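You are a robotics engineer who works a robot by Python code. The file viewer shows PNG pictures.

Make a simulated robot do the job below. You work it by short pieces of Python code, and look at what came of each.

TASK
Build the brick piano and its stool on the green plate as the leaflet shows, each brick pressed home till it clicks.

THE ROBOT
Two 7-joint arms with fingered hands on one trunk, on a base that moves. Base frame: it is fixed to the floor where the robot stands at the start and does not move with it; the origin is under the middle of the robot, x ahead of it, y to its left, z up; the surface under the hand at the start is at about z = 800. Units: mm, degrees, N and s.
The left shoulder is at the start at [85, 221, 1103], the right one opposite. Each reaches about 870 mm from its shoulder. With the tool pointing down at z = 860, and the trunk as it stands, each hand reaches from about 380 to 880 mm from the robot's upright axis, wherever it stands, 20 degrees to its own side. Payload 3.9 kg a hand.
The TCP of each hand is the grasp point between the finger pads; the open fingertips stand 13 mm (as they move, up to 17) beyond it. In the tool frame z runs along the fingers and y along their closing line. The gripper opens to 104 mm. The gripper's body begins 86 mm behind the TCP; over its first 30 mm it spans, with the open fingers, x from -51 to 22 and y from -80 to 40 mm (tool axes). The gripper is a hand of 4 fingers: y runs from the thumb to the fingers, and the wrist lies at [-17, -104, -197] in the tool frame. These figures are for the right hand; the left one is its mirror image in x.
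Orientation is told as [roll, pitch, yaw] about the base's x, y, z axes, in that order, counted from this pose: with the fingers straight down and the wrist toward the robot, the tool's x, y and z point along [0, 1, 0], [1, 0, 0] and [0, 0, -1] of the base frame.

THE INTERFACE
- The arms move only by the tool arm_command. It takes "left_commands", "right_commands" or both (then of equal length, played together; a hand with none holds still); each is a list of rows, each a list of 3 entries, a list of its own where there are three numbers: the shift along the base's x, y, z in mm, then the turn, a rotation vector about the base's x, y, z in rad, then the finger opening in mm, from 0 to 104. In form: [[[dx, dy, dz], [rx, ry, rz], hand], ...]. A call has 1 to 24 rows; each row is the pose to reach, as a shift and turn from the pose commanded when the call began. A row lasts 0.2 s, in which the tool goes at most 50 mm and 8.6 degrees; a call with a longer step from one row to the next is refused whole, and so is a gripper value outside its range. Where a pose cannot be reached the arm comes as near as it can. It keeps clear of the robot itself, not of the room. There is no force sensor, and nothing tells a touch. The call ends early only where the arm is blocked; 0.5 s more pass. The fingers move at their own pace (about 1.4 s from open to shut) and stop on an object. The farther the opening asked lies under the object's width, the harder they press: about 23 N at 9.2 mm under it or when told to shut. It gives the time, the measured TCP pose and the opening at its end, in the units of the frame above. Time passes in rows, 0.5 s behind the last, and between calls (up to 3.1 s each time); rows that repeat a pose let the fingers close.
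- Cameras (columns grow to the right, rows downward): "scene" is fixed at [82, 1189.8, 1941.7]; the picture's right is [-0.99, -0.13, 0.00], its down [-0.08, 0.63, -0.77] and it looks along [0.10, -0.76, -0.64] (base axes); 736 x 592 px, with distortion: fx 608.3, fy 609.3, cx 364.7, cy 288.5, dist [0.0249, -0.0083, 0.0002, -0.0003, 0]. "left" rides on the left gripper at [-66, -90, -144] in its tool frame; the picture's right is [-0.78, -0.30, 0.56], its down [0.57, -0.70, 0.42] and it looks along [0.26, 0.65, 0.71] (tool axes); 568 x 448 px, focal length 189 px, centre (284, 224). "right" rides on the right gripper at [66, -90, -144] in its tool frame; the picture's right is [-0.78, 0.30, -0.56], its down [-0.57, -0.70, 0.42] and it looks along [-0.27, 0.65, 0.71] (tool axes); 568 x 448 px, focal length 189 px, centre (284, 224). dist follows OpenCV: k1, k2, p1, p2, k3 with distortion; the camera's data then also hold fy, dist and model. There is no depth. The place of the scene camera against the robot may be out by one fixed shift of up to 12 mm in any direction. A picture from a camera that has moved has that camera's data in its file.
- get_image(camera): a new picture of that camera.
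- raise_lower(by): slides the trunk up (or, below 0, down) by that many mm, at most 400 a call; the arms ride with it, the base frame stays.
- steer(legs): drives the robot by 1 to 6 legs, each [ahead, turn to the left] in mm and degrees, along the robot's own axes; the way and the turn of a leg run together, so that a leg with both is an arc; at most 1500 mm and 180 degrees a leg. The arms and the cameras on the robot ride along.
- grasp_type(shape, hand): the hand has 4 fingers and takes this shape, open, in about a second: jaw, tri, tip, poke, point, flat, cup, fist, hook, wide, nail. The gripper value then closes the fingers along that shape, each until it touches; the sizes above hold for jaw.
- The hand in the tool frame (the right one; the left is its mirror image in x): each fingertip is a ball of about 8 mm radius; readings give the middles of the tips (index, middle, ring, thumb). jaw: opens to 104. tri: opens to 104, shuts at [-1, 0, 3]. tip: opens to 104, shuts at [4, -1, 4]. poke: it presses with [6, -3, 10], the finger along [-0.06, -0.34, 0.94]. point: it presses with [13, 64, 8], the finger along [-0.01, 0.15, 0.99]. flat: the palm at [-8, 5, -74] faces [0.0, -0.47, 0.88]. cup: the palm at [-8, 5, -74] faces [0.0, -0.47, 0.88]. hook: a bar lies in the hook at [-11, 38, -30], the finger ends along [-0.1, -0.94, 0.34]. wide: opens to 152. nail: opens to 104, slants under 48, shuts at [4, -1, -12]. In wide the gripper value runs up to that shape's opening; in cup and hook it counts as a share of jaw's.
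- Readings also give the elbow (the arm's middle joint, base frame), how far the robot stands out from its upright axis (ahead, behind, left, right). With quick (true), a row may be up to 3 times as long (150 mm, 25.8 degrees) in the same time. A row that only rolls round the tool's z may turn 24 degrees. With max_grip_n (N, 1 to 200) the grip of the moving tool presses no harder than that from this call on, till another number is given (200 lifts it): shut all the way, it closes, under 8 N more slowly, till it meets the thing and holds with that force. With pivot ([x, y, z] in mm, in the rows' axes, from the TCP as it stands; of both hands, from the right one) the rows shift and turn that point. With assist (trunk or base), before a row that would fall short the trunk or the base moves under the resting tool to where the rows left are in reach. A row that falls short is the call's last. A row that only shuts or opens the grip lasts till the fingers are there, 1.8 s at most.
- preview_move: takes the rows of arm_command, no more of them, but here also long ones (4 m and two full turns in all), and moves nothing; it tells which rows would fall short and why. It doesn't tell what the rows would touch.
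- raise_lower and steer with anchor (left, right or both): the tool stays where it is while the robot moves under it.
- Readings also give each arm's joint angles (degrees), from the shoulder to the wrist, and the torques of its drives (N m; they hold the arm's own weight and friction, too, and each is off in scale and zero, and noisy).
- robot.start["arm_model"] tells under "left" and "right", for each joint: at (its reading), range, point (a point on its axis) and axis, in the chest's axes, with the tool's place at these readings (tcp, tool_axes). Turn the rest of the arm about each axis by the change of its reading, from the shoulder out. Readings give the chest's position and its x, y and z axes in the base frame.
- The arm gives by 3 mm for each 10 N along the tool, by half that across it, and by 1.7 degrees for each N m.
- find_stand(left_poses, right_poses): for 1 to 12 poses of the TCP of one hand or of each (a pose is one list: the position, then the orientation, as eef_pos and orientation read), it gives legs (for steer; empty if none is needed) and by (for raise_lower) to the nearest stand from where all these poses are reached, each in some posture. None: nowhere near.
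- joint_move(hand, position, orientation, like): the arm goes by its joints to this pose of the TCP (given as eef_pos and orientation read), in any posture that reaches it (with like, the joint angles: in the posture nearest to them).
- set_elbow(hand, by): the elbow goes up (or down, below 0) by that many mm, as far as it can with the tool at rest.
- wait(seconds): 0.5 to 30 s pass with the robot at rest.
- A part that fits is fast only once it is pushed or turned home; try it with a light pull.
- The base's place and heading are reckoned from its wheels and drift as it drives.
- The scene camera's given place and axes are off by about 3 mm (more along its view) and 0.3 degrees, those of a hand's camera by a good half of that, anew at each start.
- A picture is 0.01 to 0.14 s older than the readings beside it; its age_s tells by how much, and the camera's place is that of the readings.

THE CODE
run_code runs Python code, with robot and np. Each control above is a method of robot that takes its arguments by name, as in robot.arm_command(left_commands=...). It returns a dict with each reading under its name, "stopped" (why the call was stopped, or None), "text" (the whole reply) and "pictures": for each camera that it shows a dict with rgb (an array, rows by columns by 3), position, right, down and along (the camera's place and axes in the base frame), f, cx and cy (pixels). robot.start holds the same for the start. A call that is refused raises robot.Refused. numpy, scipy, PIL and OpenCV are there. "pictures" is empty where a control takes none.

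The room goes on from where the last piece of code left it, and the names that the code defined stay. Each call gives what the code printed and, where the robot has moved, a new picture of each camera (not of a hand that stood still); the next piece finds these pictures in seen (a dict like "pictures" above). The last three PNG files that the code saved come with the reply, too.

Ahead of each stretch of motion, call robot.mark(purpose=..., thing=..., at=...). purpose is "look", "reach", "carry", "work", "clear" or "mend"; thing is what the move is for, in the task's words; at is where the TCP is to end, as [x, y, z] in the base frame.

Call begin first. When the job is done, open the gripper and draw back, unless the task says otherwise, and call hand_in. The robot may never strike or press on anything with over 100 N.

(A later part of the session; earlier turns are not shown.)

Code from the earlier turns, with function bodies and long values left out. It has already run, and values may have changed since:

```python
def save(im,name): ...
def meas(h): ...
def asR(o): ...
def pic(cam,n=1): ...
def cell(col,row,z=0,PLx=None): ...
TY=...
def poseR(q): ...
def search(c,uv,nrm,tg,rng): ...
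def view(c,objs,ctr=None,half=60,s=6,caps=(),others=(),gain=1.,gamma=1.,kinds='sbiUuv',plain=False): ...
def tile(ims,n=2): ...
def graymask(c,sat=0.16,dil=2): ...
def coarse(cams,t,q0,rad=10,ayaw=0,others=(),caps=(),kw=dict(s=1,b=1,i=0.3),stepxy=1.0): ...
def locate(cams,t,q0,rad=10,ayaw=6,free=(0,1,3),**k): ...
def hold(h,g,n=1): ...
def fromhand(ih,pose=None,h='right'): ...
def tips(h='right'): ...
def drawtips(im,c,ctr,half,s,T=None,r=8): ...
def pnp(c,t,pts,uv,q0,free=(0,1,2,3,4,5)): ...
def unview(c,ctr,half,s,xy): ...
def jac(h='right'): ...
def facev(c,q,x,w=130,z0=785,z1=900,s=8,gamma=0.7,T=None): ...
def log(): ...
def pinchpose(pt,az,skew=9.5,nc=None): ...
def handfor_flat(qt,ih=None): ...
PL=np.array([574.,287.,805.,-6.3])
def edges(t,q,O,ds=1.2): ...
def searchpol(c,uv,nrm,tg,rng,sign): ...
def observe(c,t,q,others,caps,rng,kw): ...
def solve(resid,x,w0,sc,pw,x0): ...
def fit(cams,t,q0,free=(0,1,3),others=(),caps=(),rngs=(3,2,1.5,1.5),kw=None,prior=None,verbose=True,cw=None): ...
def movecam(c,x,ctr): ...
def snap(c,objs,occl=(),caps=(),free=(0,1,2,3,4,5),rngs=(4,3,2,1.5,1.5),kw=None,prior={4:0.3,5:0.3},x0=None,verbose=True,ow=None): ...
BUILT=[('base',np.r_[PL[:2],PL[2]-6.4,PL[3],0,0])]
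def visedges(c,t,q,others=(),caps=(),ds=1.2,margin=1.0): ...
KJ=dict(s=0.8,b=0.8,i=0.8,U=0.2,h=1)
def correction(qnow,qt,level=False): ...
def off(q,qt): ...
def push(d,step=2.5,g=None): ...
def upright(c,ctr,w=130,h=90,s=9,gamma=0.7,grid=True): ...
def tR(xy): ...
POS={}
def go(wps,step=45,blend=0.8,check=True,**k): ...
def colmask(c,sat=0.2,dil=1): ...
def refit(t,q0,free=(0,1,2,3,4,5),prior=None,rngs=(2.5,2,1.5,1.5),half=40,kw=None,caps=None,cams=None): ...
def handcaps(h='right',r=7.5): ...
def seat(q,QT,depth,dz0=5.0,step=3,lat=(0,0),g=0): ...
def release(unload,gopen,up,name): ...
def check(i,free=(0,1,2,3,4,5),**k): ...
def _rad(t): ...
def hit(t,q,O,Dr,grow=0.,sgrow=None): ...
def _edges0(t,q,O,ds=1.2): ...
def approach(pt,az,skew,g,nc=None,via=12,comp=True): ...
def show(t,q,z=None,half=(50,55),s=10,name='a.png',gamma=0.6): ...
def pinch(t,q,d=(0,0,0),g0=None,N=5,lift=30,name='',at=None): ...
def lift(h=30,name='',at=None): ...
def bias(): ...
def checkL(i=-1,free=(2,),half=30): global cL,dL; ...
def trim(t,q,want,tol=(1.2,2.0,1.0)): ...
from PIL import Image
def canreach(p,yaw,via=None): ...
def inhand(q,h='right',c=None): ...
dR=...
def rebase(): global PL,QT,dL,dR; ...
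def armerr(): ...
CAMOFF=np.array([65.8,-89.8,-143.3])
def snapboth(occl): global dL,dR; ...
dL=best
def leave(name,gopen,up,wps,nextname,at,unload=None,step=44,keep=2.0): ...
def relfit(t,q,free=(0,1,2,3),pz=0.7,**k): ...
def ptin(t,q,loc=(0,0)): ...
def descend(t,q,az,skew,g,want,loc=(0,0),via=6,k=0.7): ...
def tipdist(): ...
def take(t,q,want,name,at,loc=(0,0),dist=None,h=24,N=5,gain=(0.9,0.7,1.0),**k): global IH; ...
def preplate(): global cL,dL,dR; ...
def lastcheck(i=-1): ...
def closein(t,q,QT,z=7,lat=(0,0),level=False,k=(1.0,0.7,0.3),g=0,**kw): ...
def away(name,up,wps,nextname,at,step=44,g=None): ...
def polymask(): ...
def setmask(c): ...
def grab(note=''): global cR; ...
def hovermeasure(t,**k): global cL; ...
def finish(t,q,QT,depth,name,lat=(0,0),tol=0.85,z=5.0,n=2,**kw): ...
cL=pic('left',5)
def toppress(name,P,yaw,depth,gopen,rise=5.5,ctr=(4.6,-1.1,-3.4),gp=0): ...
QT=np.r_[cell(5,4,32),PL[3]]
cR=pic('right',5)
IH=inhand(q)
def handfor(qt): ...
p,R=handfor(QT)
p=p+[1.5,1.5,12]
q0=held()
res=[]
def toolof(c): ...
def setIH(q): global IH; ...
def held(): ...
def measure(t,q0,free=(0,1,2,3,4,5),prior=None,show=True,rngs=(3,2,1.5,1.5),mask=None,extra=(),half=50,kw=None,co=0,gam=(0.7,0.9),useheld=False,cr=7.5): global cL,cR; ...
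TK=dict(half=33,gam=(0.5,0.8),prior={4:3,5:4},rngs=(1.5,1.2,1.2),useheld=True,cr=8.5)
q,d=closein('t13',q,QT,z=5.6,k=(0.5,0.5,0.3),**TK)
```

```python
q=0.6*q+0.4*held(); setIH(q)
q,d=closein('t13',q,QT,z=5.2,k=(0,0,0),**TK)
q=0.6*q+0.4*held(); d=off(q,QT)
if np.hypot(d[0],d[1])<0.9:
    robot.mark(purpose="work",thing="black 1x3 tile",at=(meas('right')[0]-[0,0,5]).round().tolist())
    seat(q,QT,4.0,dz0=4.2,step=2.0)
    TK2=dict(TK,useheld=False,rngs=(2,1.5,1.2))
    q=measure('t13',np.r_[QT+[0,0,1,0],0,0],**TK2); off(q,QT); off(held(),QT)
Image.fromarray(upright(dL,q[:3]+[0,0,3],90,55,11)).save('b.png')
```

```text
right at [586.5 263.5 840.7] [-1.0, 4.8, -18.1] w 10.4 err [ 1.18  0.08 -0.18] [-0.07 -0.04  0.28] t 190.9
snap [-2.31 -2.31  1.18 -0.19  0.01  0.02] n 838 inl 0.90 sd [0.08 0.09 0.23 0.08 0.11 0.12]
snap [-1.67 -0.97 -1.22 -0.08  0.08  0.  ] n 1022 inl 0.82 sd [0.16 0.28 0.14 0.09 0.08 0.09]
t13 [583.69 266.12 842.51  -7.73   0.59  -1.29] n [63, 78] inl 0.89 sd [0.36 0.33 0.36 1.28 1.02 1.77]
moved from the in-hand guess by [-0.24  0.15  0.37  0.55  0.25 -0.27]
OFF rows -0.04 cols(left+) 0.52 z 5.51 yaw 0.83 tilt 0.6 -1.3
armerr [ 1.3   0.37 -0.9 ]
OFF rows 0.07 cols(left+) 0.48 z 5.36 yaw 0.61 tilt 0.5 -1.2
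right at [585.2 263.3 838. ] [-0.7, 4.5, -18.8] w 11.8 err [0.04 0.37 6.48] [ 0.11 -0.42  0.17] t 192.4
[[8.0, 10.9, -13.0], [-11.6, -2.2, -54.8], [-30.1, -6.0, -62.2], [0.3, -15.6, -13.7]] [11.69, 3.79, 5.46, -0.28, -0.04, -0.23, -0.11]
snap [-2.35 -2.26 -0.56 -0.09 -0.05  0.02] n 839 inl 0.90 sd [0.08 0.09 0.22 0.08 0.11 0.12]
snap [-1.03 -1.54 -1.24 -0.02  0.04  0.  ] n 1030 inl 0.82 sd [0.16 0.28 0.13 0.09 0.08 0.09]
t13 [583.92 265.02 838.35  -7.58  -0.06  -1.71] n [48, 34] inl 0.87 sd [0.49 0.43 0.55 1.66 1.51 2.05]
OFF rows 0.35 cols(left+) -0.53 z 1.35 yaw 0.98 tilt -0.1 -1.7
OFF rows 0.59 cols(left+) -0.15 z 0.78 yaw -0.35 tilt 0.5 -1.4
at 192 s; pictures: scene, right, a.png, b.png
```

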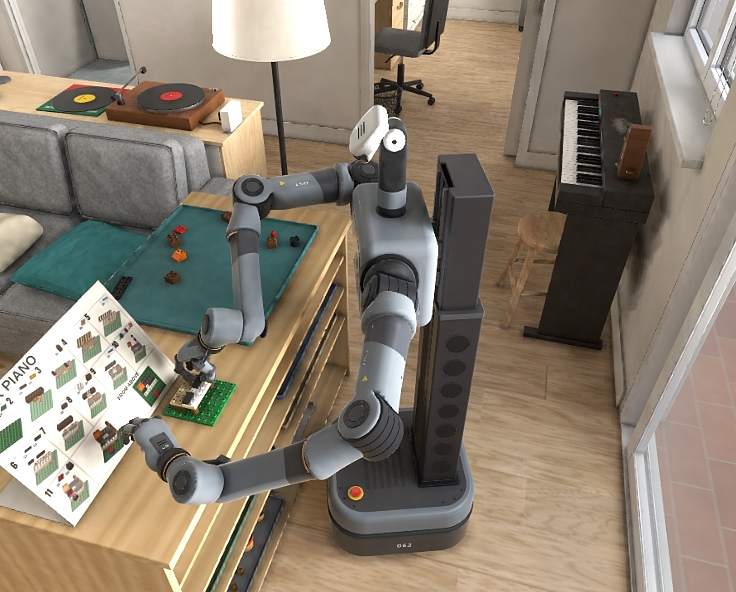

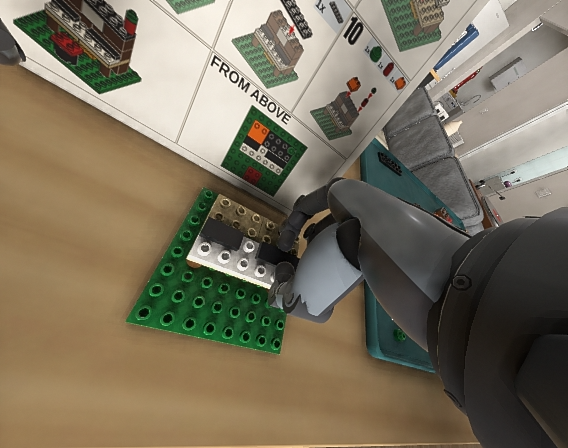

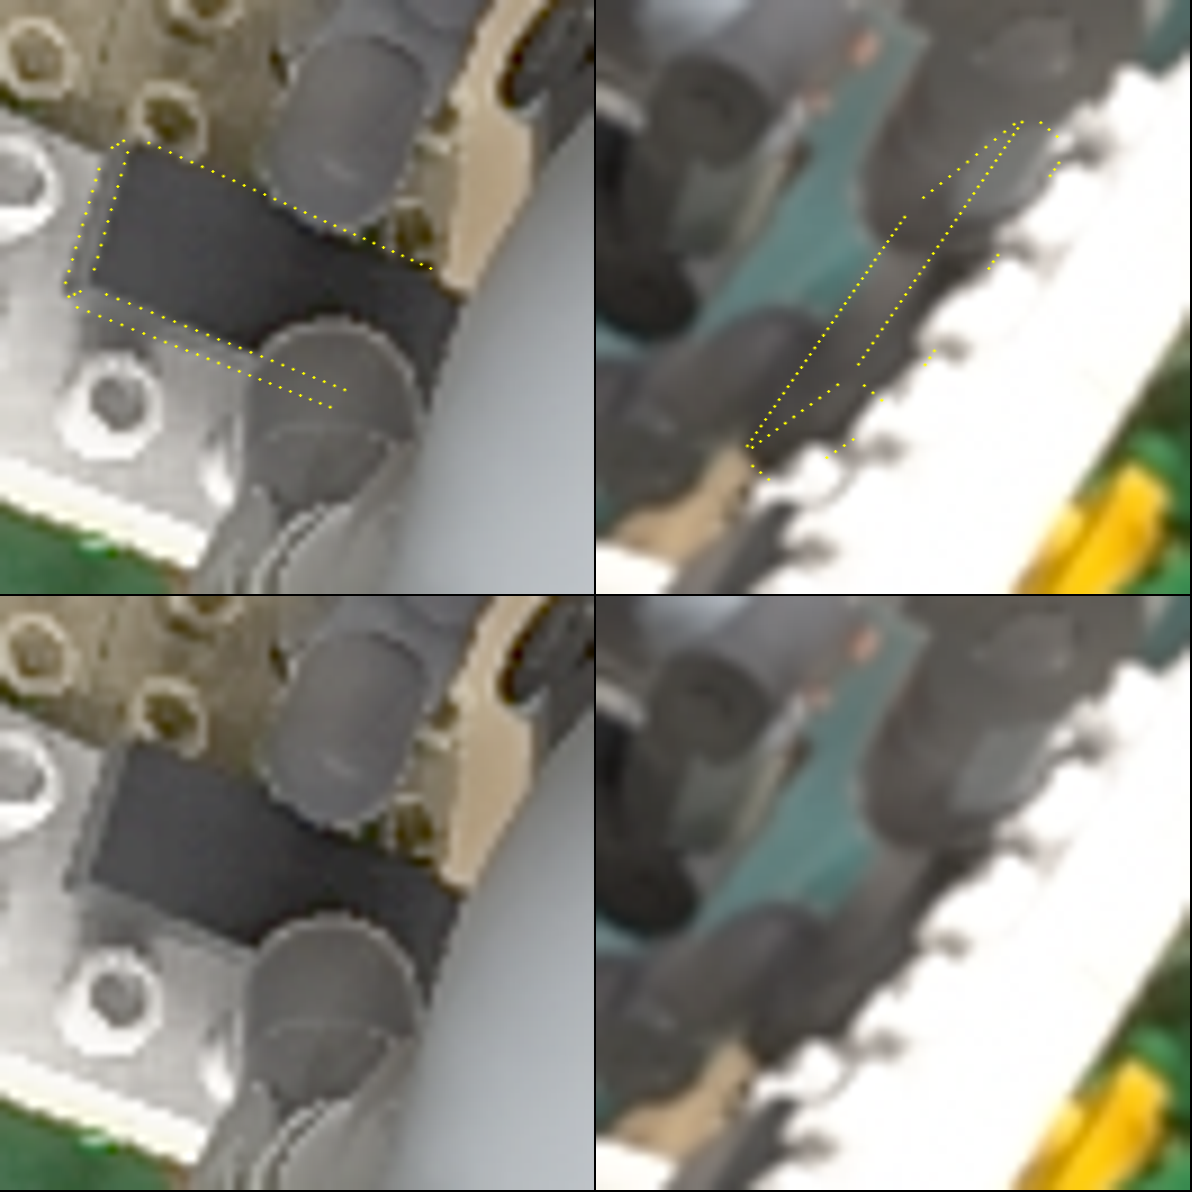

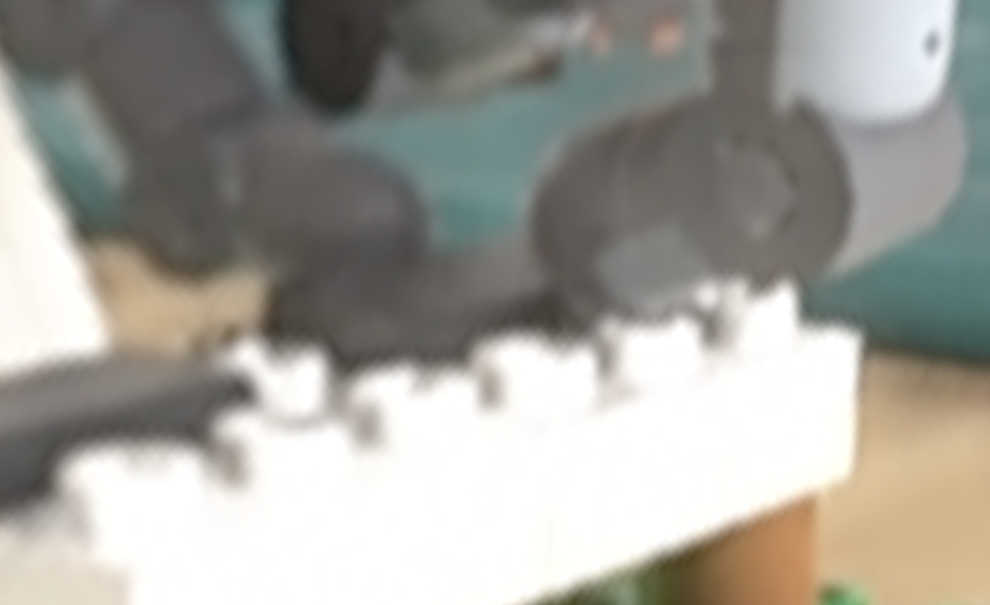

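```python
toppress("black 1x3 tile",QT[:3]+[0,0,6.9],-18,13,17,rise=4.5,ctr=(3.8,-2.4,-3.4))
q=measure('t13',np.r_[QT,0,0],**TK2); off(q,QT)
print((tips()[[0,3]]+dR['x'][:3]-QT[:3])@poseR(np.r_[PL,0,0]))
Image.fromarray(upright(dL,q[:3]+[0,0,3],90,55,11)).save('b.png')
```

```text
right at [585.8 263.3 838.1] [0.7, -0.4, -17.9] w 0.3 err [ 0.53  0.28 10.6 ] [ 0.54 -0.6   0.1 ] t 195.6
[[7.4, 2.6, -14.4], [-11.6, -3.1, -51.7], [-30.4, -6.4, -60.4], [1.2, -8.2, -15.2]] [7.76, 3.21, 2.85, -0.3, 0.99, 0.59, -0.14]
snap [-1.03 -1.89 -0.24  0.26 -0.02  0.02] n 734 inl 0.92 sd [0.09 0.09 0.21 0.08 0.11 0.12]
snap [ 0.05 -3.16  0.53  0.3   0.06 -0.04] n 1045 inl 0.82 sd [0.16 0.27 0.13 0.09 0.08 0.09]
t13 [584.02 265.24 836.81  -8.37   0.64   1.59] n [51, 44] inl 0.90 sd [0.67 0.4  0.53 2.35 1.59 1.51]
OFF rows 0.42 cols(left+) -0.30 z -0.19 yaw 0.18 tilt 0.6 1.6
[[ 5.37  2.74 15.37]
 [-6.3  -1.63 16.02]]
at 196 s; pictures: scene, right, a.png, b.png
```

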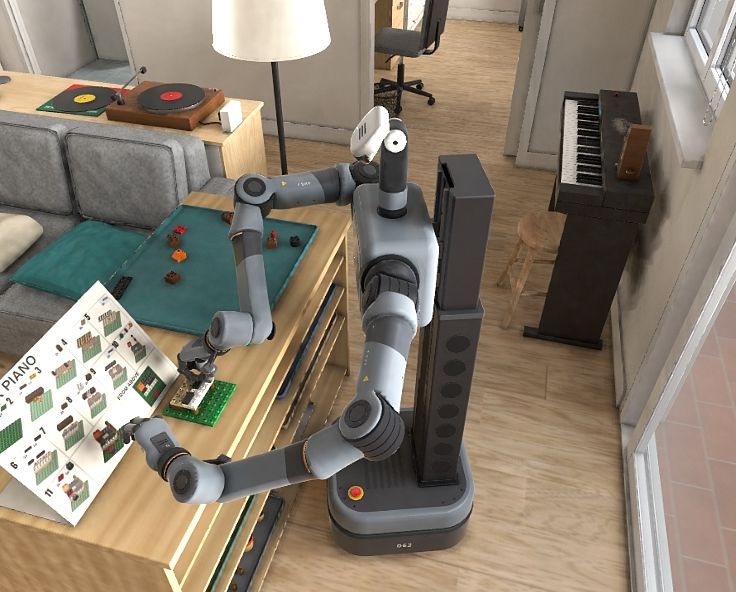

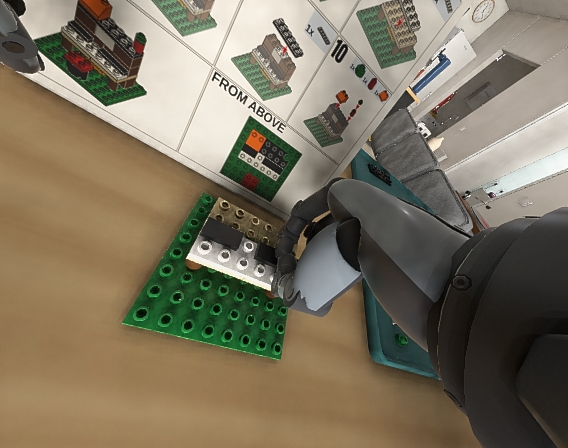

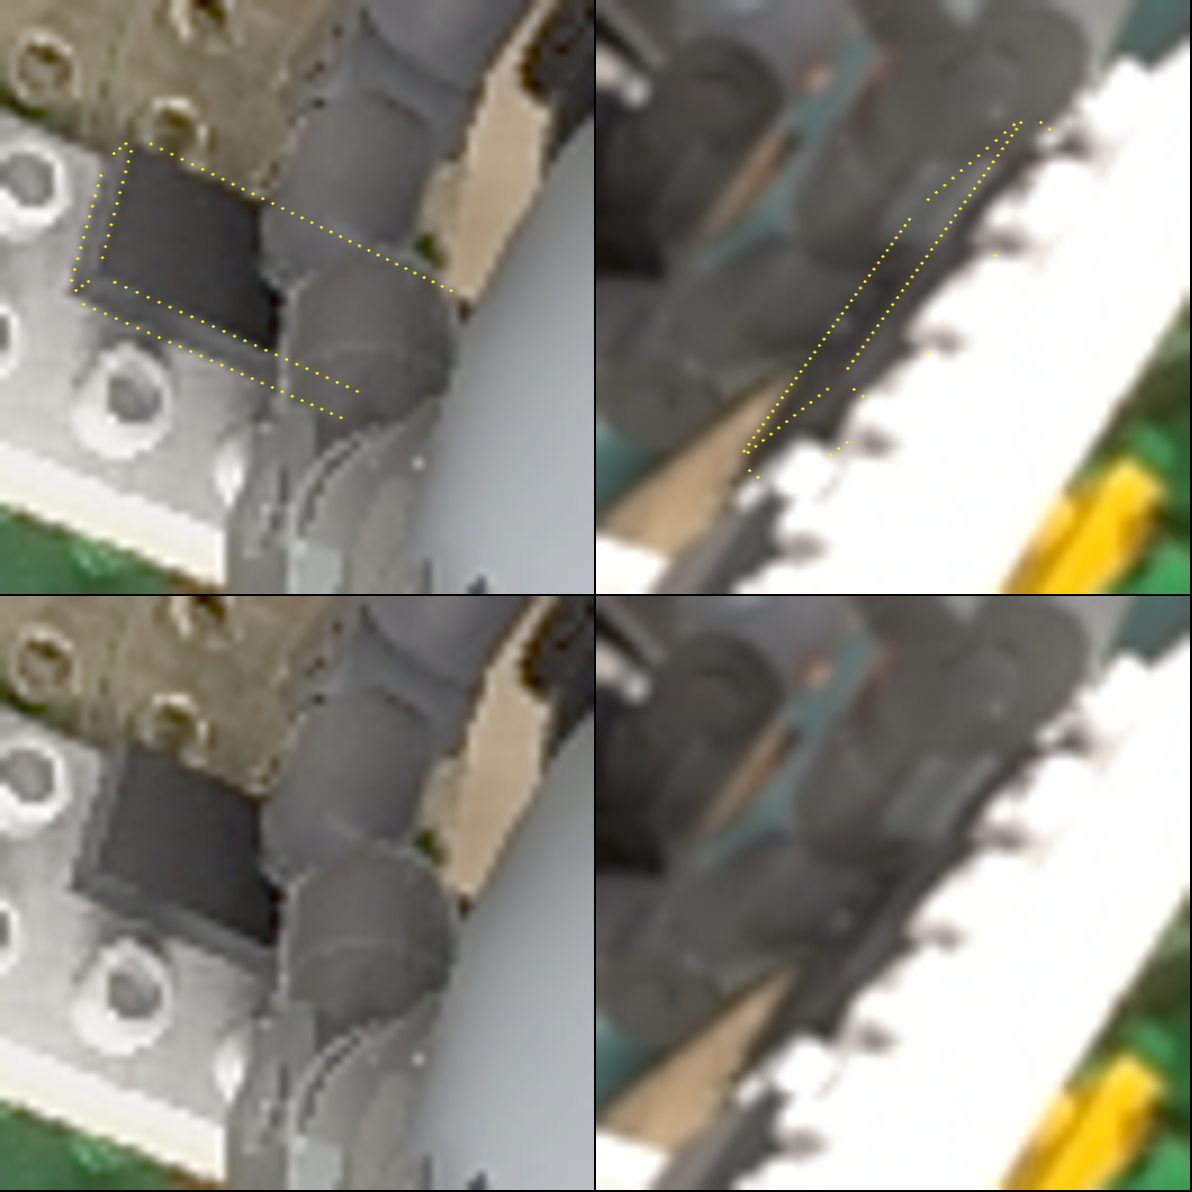

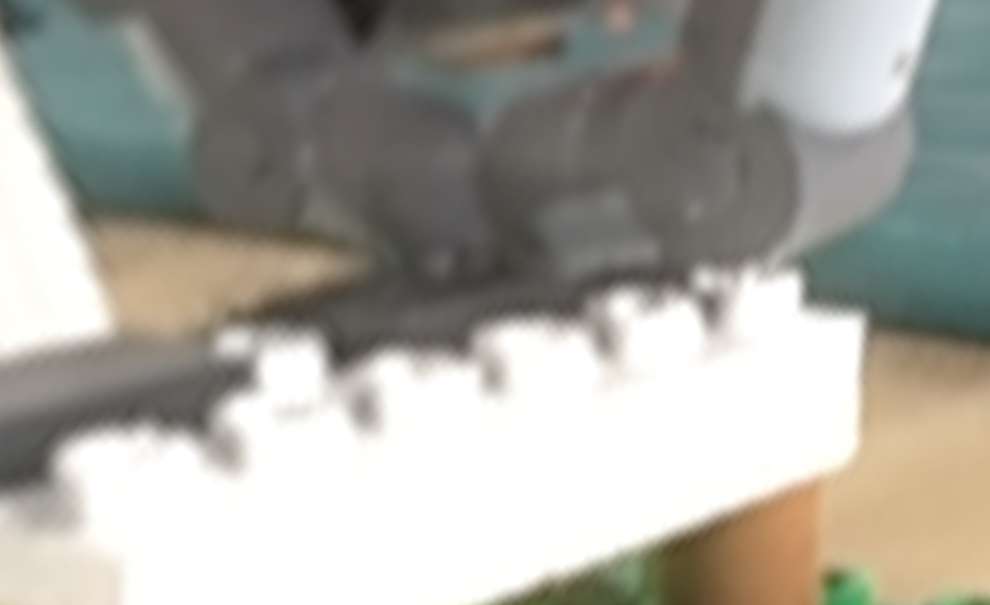

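```python
BUILT.append(('t13',np.r_[QT,0,0]))
MASKMODE='gray'
def hoverpose(t,q,az,skew,want,loc=(0,0)):
    P=q[:3]+poseR(q)@[loc[0],loc[1],TY[t][3]]; R=asR(az-skew); return P-R@np.array(want,float),R
W2=np.array([4.9,-1.5,-1.8]); LOC=(0,-8)
q=POS['b23b'].copy()
p,R=hoverpose('b23',q,q[3],16,W2,LOC); print(p)
r=away("black 1x3 tile",14,[((588,232,872),-15,8),((625,110,876),-5,22),(p+[-25,40,48],R,28),(p+[0,0,30],R,28),(p+[0,0,14],R,28)],"brown 2x3 brick",p)
grab(); q=locate([cR],'b23',q,8,8,caps=handcaps()); q=relfit('b23',q); print(ptin('b23',q,LOC),armerr()); show('b23',q,half=(55,50),s=9,gamma=0.6)
preplate(); lastcheck()
Image.fromarray(upright(dL,cell(3.5,4,20),150,90,7)).save('b.png')
```

```text
[ 878.38 -309.56  824.4 ]
right at [585.5 263.1 852.8] [0.0, -0.1, -18.0] w 0.3 err [0.23 0.08 0.7 ] [-0.03 -0.1   0.  ] t 196.5
right at [ 880.8 -309.4  837.2] [0.1, -0.1, 24.1] w 27.6 err [ 2.42  0.16 -1.2 ] [ 0.13 -0.05 -0.25] t 200.5
[[9.7, 21.8, -11.4], [-10.1, -3.4, -46.3], [-29.8, -6.8, -53.9], [-0.4, -22.3, -12.5]] [82.3, 74.4, -104.2, 68.4, 122.0, -30.6, -15.2]
b23 [ 866.45 -305.08  807.     37.45    0.      0.  ] n [201] inl 0.88 sd [0.19 0.17 0.74]
b23 [ 866.56 -305.11  806.82   37.39    0.      0.  ] n [201] inl 0.89 sd [0.32 0.18 0.44 0.74]
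[ 2.   -8.7  11.91] [ 2.1  -0.02 -0.83]
snap [ 0.29 -1.36 -0.62  0.33  0.08  0.03] n 1089 inl 0.82 sd [0.15 0.27 0.11 0.09 0.08 0.09]
PL [577.54 291.02 805.    -8.99]
t13 [581.69 266.06 837.35  -8.99  -0.19  -0.66] n [88] inl 0.83 sd [0.14 0.52 0.89]
OFF rows 0.00 cols(left+) 0.00 z 0.35 yaw 0.00 tilt -0.2 -0.7
at 201 s; pictures: scene, right, a.png, b.png
```

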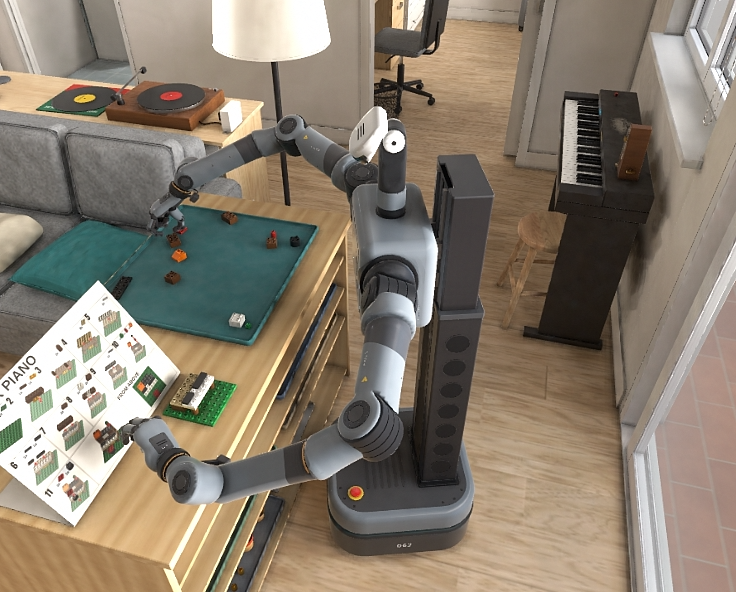

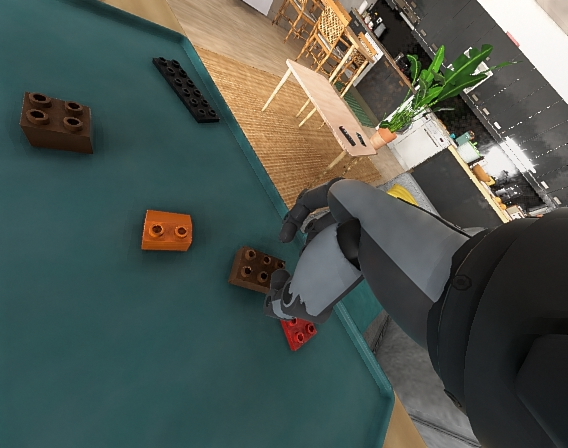

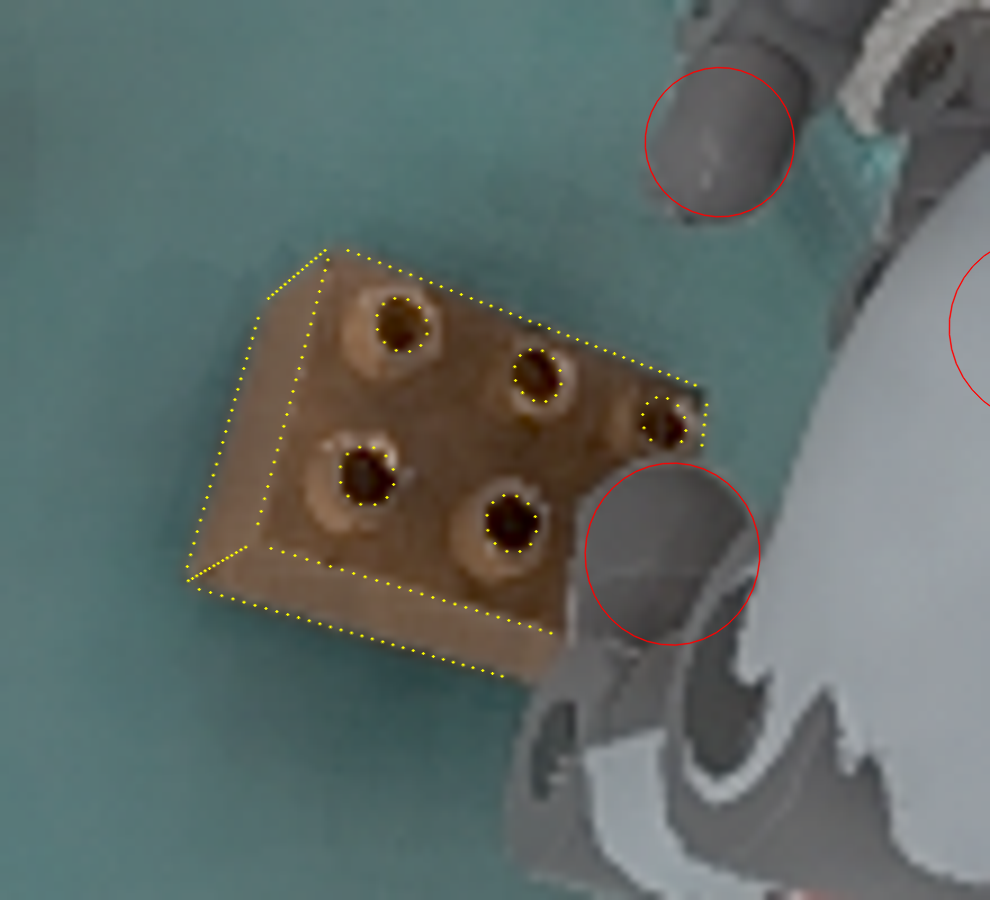

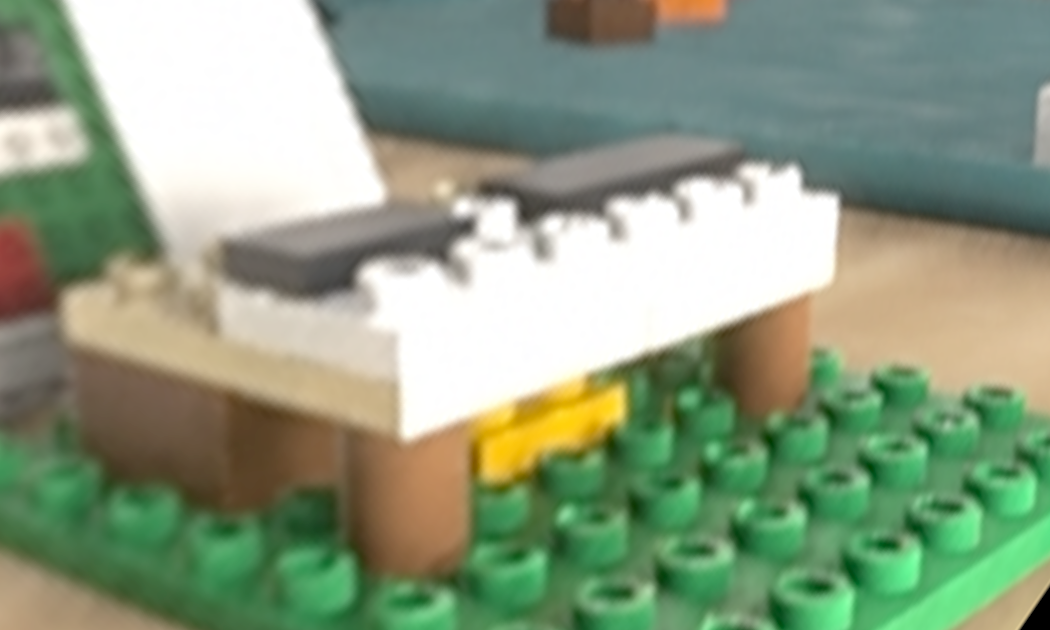

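```python
QT=np.r_[cell(5,5.5,25.6),PL[3]]
q=descend('b23',q,q[3],16,28,W2,LOC,via=7,k=0.5)
e=ptin('b23',q,LOC)-W2; assert np.abs(e).max()<3
q=take('b23',q,W2,"brown 2x3 brick",QT[:3]+[0,0,18],LOC,dist=(31,37)); show('b23',q,half=(55,50),s=9,gamma=0.6)
```

```text
right at [ 875.3 -315.7  823.7] [0.1, -0.1, 21.4] w 27.6 err [ 1.43 -0.42 -0.56] [ 0.13 -0.06  0.01] t 201.7
[[9.7, 21.8, -11.4], [-10.1, -3.4, -46.3], [-29.8, -6.8, -53.9], [-0.4, -22.3, -12.5]]
b23 [ 865.97 -304.52  806.85   37.65    0.      0.  ] n [184] inl 0.89 sd [0.35 0.17 0.44 0.7 ]
top point in hand [ 4.   -1.66 -2.1 ] want [ 4.9 -1.5 -1.8] armerr [ 0.71  0.44 -0.44]
trim [ 0.19 -0.8   0.3 ]
right at [ 874.3 -316.6  825.4] [0.1, -0.1, 21.4] w 14.3 err [ 0.23 -0.52  0.84] [ 0.13 -0.06  0.01] t 203.2
[[8.3, 12.4, -10.4], [-11.1, -2.3, -50.0], [-29.9, -7.3, -58.4], [0.6, -19.4, -13.1]] [16.89, 5.32, 7.09, -3.55, -0.64, 0.55, 0.05]
tip distance 32.7
b23 [ 867.58 -305.91  806.77   37.05   -0.23   -0.08] n [178] inl 0.92 sd [0.4  0.27 0.44 0.79 0.56 0.57]
top point in hand [ 3.87 -1.84 -0.46]
right at [ 875.2 -315.6  849.3] [0.1, -0.1, 21.4] w 13.1 err [1.13 0.48 0.74] [ 0.13 -0.06  0.01] t 204.6
[[8.3, 12.4, -10.4], [-10.4, -2.4, -52.3], [-30.6, -5.4, -59.9], [0.6, -19.4, -13.1]]
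tip distance 32.7
b23 [ 866.59 -304.57  830.37   38.19   -0.28   -0.16] n [185] inl 0.93 sd [0.53 0.39 0.59 0.8  0.99 1.08]
top point in hand [ 4.13 -2.17 -0.27]
at 205 s; pictures: scene, right, a.png
```

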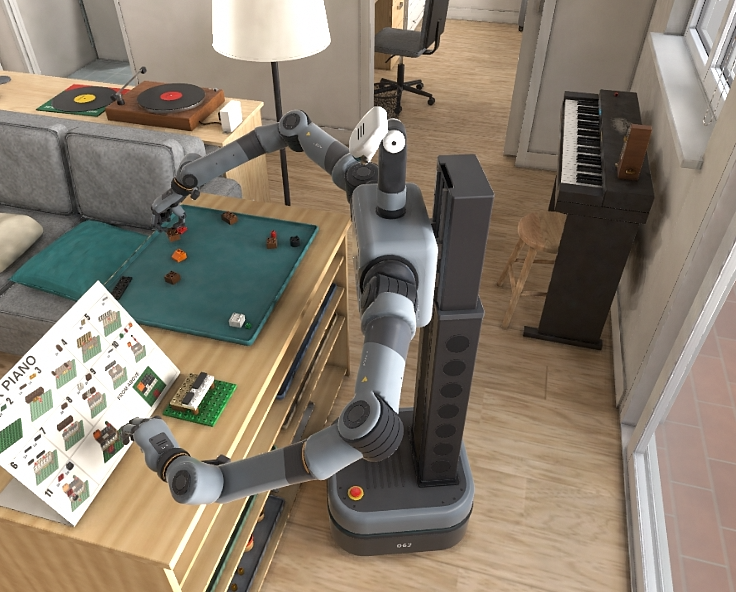

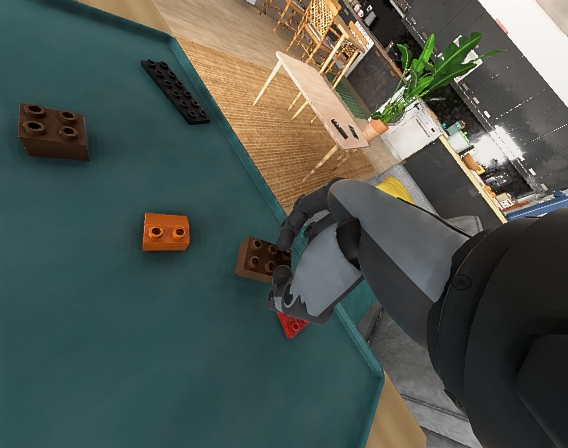

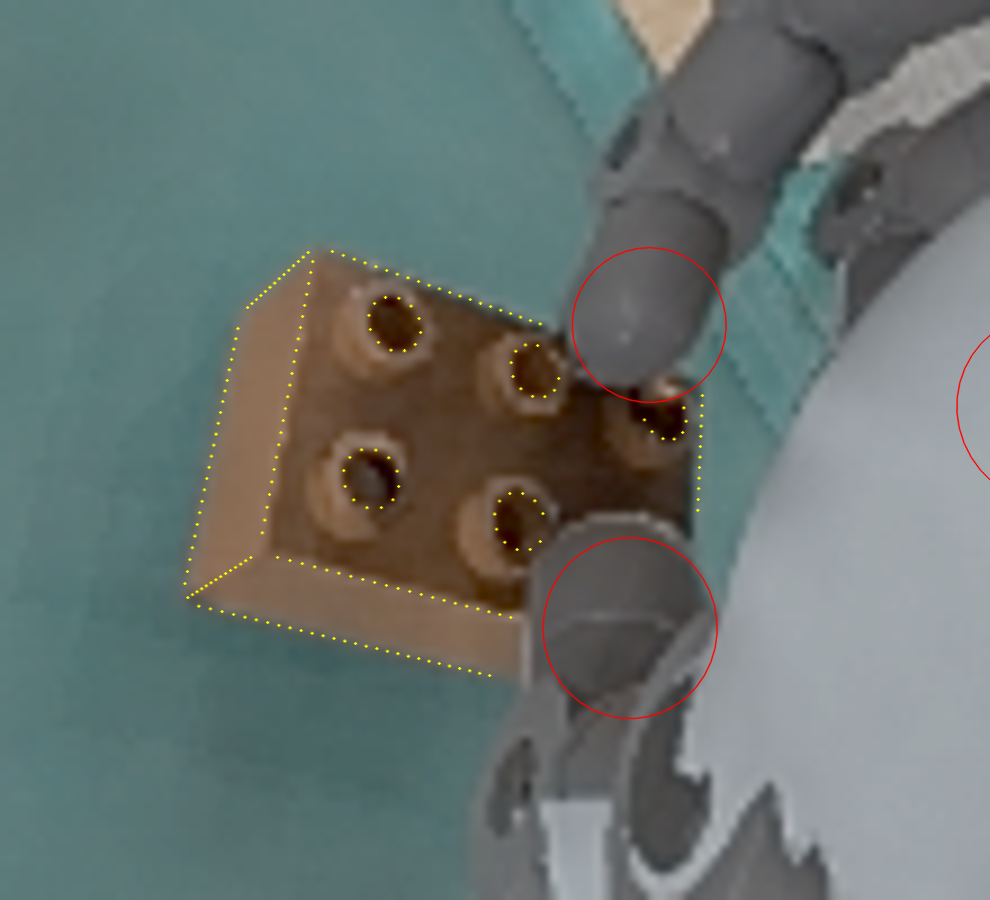

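```python
p,R=handfor_flat(QT); p=p+[3.0,1.0,17.5]; print(p)
r=go([((850,-280,880),18,0),((620,120,892),-15,0),(p+[0,-25,22],R,0),(p+[0,0,8],R,0),(p,R,0)],step=40)
q=hovermeasure('b23',half=42); setIH(q)
```

```text
[607.31 250.86 867.08]
right at [609.  250.9 866.9] [0.1, 0.0, -25.6] w 13.1 err [ 1.69  0.04 -0.18] [ 0.09 -0.04  0.18] t 208.7
[[8.0, 12.2, -10.6], [-11.0, -2.6, -55.6], [-30.3, -4.9, -62.0], [-0.9, -19.2, -13.2]] [103.6, 11.3, -98.4, 87.8, 75.6, -89.3, 136.0]
snap [-2.75 -3.53  0.   -0.22 -0.01  0.01] n 757 inl 0.88 sd [0.07 0.08 0.25 0.07 0.12 0.13]
snap [-1.57 -0.79 -0.53 -0.06  0.06  0.07] n 1090 inl 0.84 sd [0.15 0.27 0.12 0.09 0.08 0.09]
snap [-2.75 -3.54 -0.01 -0.23 -0.04  0.04] n 759 inl 0.88 sd [0.07 0.08 0.25 0.07 0.12 0.13]
snap [-1.59 -0.76 -0.51 -0.06  0.06  0.06] n 1091 inl 0.83 sd [0.15 0.27 0.12 0.09 0.08 0.09]
b23 [607.62 261.75 848.14  -8.27   0.96  -1.45] n [151, 157] inl 0.81 sd [0.21 0.27 0.27 0.45 0.58 0.74]
OFF rows 2.29 cols(left+) -0.21 z 17.54 yaw 0.72 tilt 1.0 -1.5
armerr [ 1.67  0.78 -0.39]
at 209 s; pictures: scene, right, a.png
```

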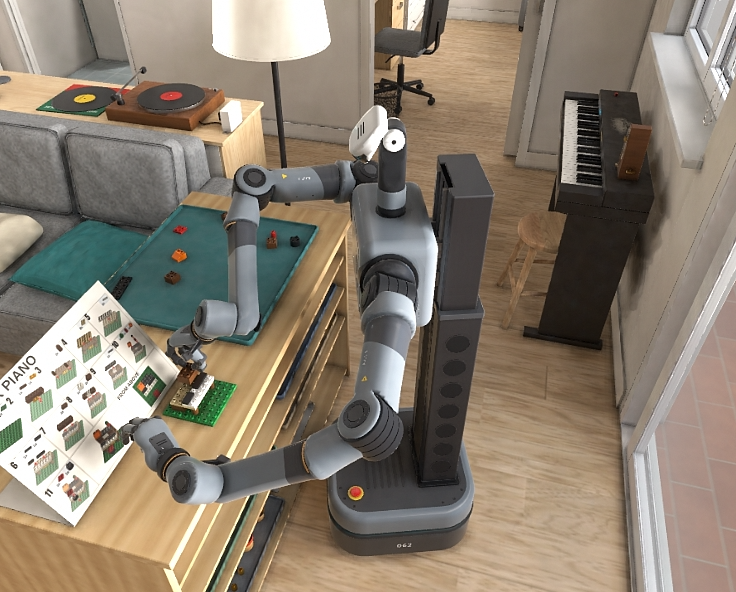

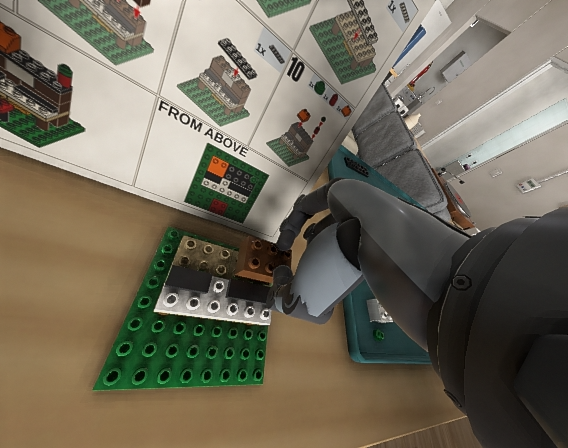

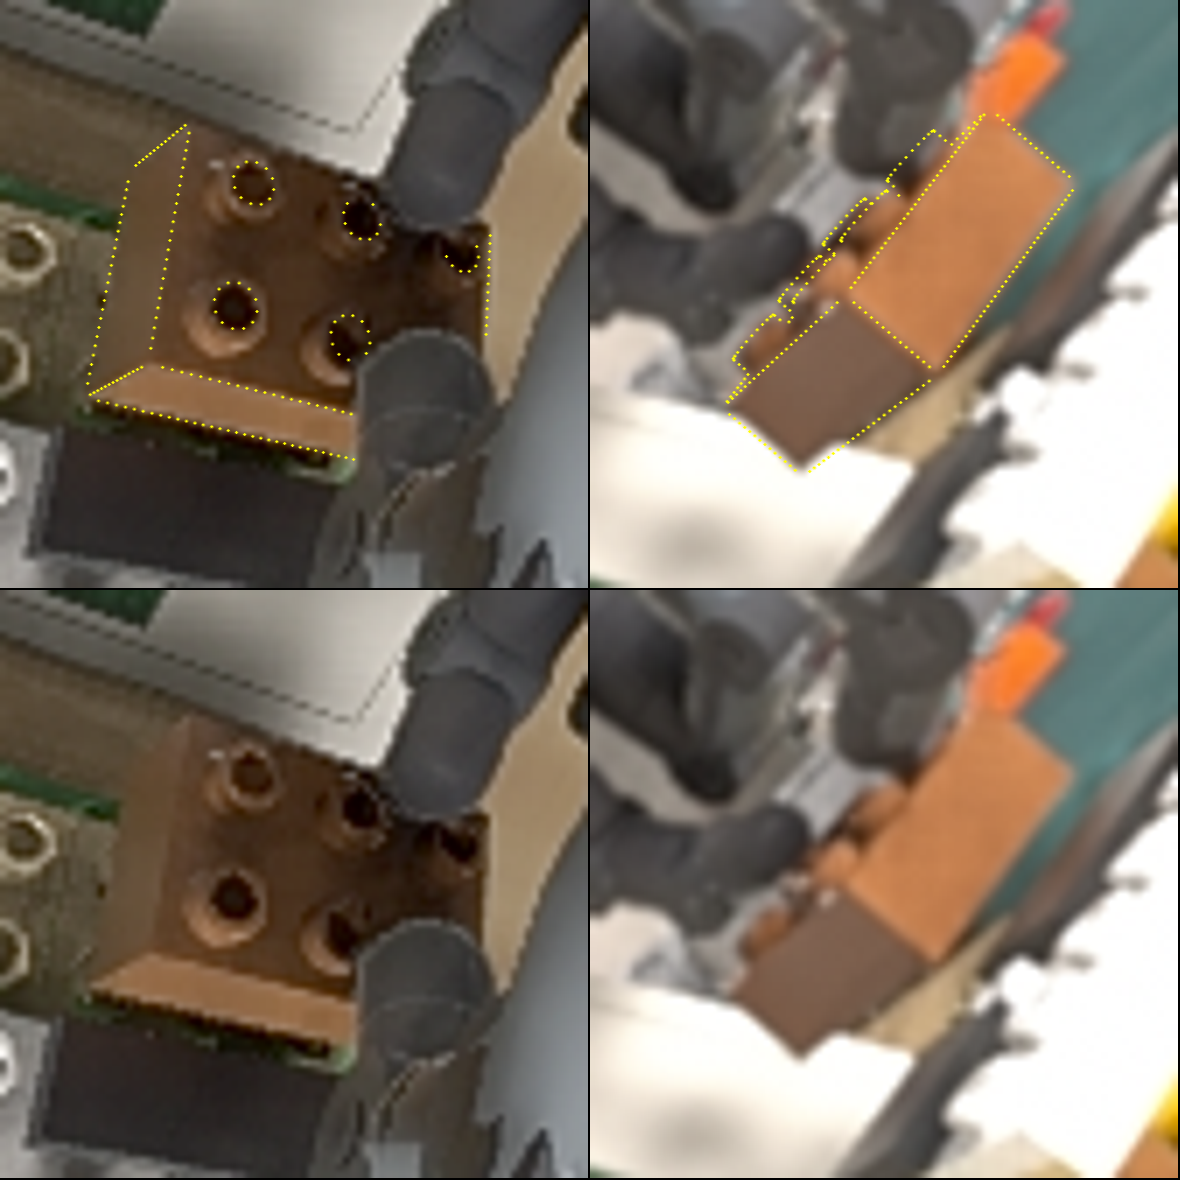

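```python
q,d=closein('b23',q,QT,z=6.0,lat=(1.0,0),k=(0.7,0.5,0.3),level=True,half=42)
q=finish('b23',q,QT,20,"brown 2x3 brick",lat=(0.2,0),half=42)
```

```text
right at [606.8 251.1 855.2] [-1.3, 1.1, -26.2] w 13.1 err [-0.82 -0.78 -0.32] [ 0.05 -0.02  0.32] t 209.7
snap [-2.47 -2.01  1.41 -0.17 -0.    0.01] n 776 inl 0.89 sd [0.06 0.08 0.24 0.07 0.12 0.12]
snap [-1.57 -0.82 -0.55 -0.09  0.07  0.08] n 1054 inl 0.84 sd [0.16 0.28 0.12 0.09 0.08 0.09]
b23 [605.23 263.4  836.03  -8.81   0.56   1.69] n [141, 91] inl 0.84 sd [0.33 0.32 0.33 0.54 0.73 0.89]
OFF rows -0.33 cols(left+) 1.04 z 5.43 yaw 0.18 tilt 0.6 1.7
armerr [-0.76 -0.02 -1.16]
right at [607.9 251.2 855.6] [-1.3, 1.0, -26.7] w 12.3 err [-0.05  0.44  0.5 ] [ 0.   -0.11  0.  ] t 210.2
snap [-3.24 -3.19 -0.6  -0.17 -0.01 -0.  ] n 773 inl 0.91 sd [0.06 0.08 0.23 0.07 0.12 0.12]
snap [-1.6  -0.81 -0.59 -0.08  0.07  0.1 ] n 1055 inl 0.84 sd [0.16 0.28 0.12 0.09 0.08 0.09]
b23 [605.33 261.98 835.79  -9.56   0.49   2.22] n [126, 94] inl 0.80 sd [0.34 0.35 0.32 0.57 0.71 0.93]
OFF rows -0.02 cols(left+) -0.34 z 5.19 yaw -0.57 tilt 0.5 2.2
armerr [0.24 0.89 0.35]
right at [608.2 252.2 846.5] [-0.3, 0.4, -26.6] w 16.8 err [-0.12  1.11 16.59] [ 0.63 -1.09 -0.49] t 212.5
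[[7.9, 13.4, -12.3], [-11.0, -2.6, -55.6], [-30.3, -4.9, -62.0], [-1.0, -18.4, -13.2]] [4.27, 1.69, 0.1, 0.71, 2.14, 1.3, -0.32]
snap [-3.9  -1.82  0.07  0.14 -0.03  0.02] n 771 inl 0.90 sd [0.06 0.07 0.22 0.07 0.12 0.12]
snap [-5.08 -1.4  -0.82  0.22 -0.04  0.01] n 1080 inl 0.83 sd [0.16 0.28 0.13 0.09 0.08 0.09]
b23 [605.18 261.92 830.37  -9.51  -0.6    1.54] n [136, 73] inl 0.88 sd [0.36 0.31 0.35 0.61 0.76 0.92]
OFF rows -0.15 cols(left+) -0.42 z -0.23 yaw -0.53 tilt -0.6 1.5
at 212 s; pictures: scene, right, a.png
```

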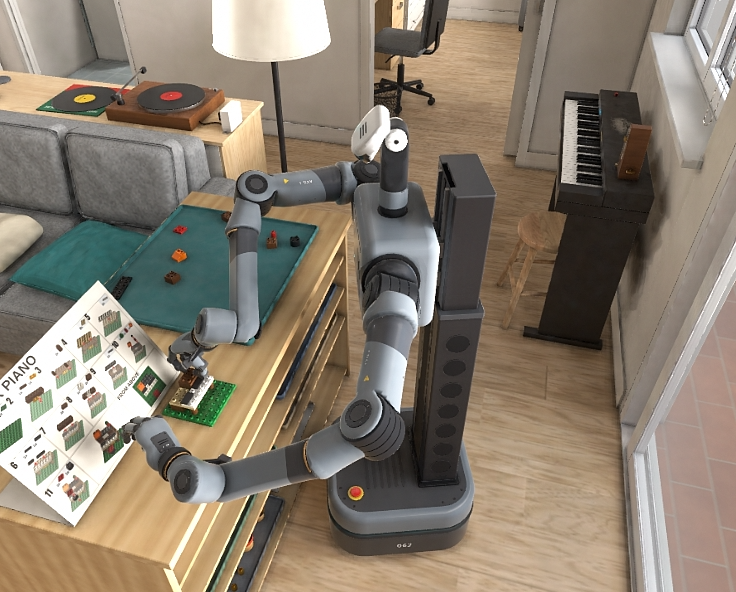

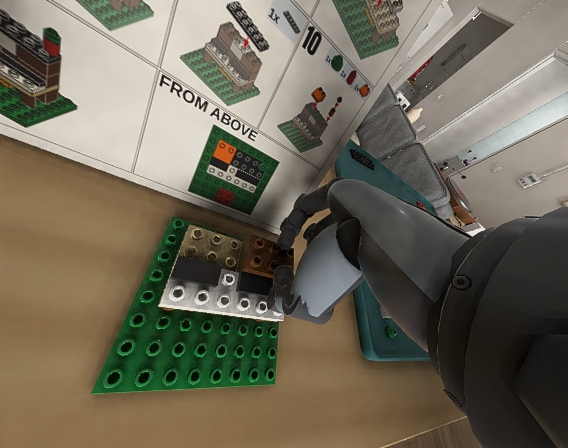

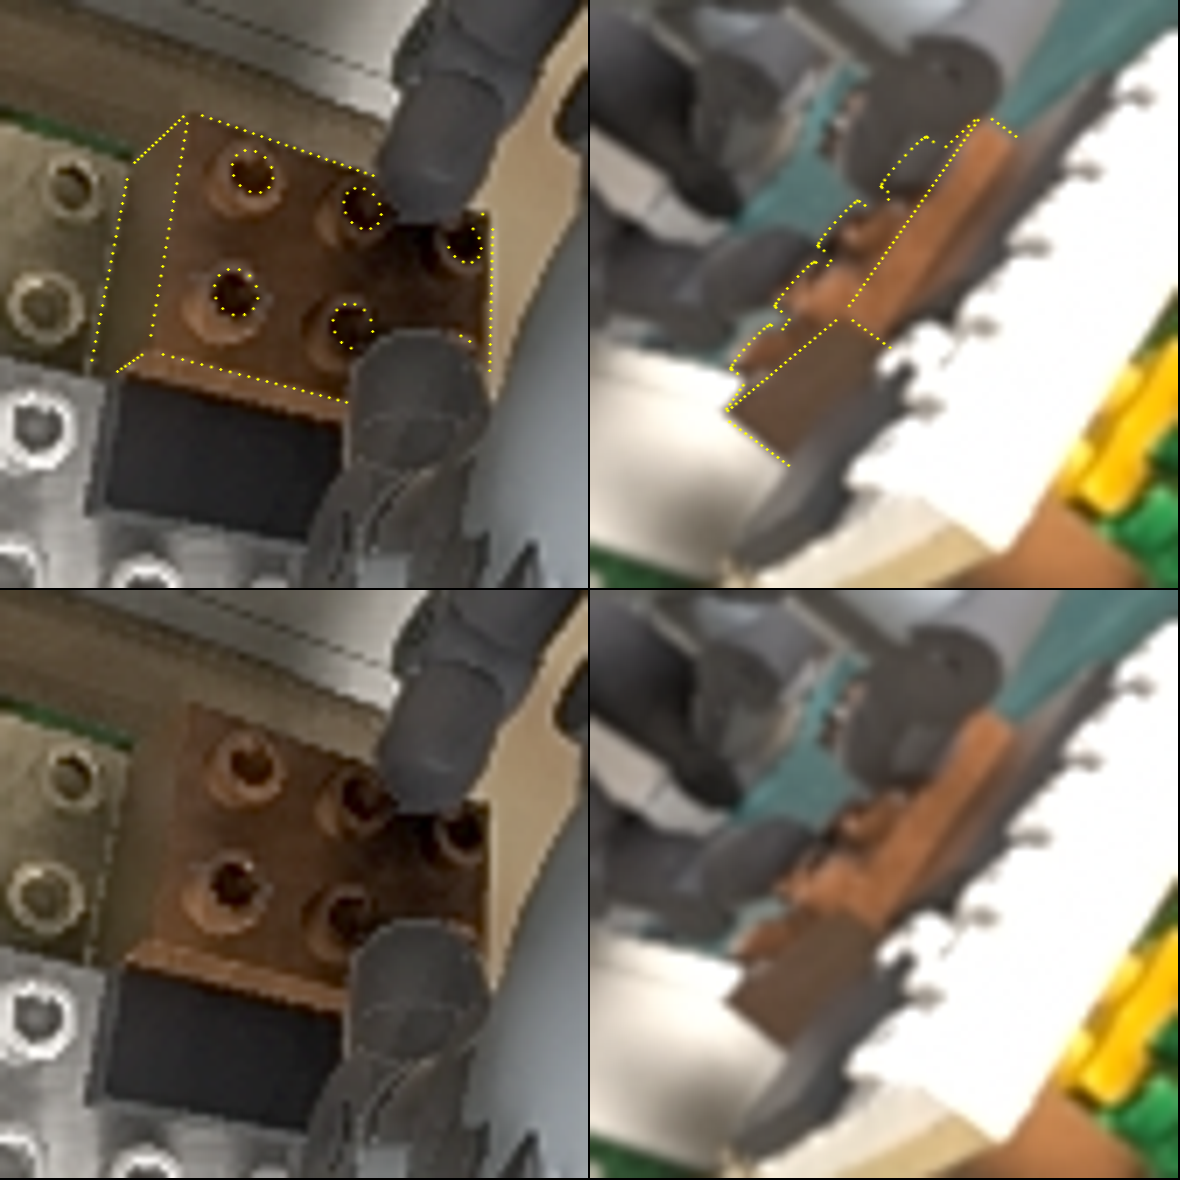

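```python
BUILT.append(('b23',np.r_[QT,0,0]))
q=POS['b23a'].copy()
p,R=hoverpose('b23',q,q[3],16,W2,LOC); print(p)
r=leave("brown 2x3 brick",24,14,[((608,220,880),-23,26),((625,90,884),-10,28),(p+[-10,45,45],R,28),(p+[0,0,30],R,28),(p+[0,0,14],R,28)],"second brown 2x3 brick",p,keep=3)
grab(); q=locate([cR],'b23',q,9,8,caps=handcaps()); q=relfit('b23',q); print(ptin('b23',q,LOC),armerr()); show('b23',q,half=(55,50),s=8,gamma=0.6)
preplate(); lastcheck()
```

```text
[ 739.23 -457.67  824.4 ]
right at [607.7 250.6 861.1] [-1.2, 1.1, -26.2] w 24.7 err [-0.62 -0.49 -0.4 ] [ 0.14 -0.06 -0.08] t 214.5
right at [ 740.9 -458.8  839.4] [0.2, -0.2, 37.4] w 28.0 err [ 1.67 -1.13  1.  ] [ 0.28 -0.04  0.17] t 218.8
[[9.0, 21.2, -12.1], [-10.7, -4.0, -46.1], [-30.4, -6.7, -54.0], [0.3, -22.3, -14.2]] [84.8, 97.0, -114.4, 73.3, 154.2, -42.7, -65.2]
b23 [ 728.7  -451.45  807.     53.84    0.      0.  ] n [216] inl 0.89 sd [0.19 0.17 0.7 ]
b23 [ 728.8  -451.42  806.83   53.86    0.      0.  ] n [216] inl 0.89 sd [0.33 0.18 0.44 0.7 ]
[ 4.79 -2.44 12.66] [ 1.27 -1.    0.64]
snap [-2.2  -0.82  0.32 -0.35 -0.02 -0.01] n 1204 inl 0.83 sd [0.15 0.26 0.11 0.09 0.07 0.09]
PL [578.23 290.77 805.    -8.74]
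b23 [606.21 262.19 830.26  -8.74  -0.13   0.78] n [135] inl 0.80 sd [0.3  0.66 0.77]
OFF rows 0.00 cols(left+) 0.00 z -0.34 yaw 0.00 tilt -0.1 0.8
at 219 s; pictures: scene, right, a.png
```

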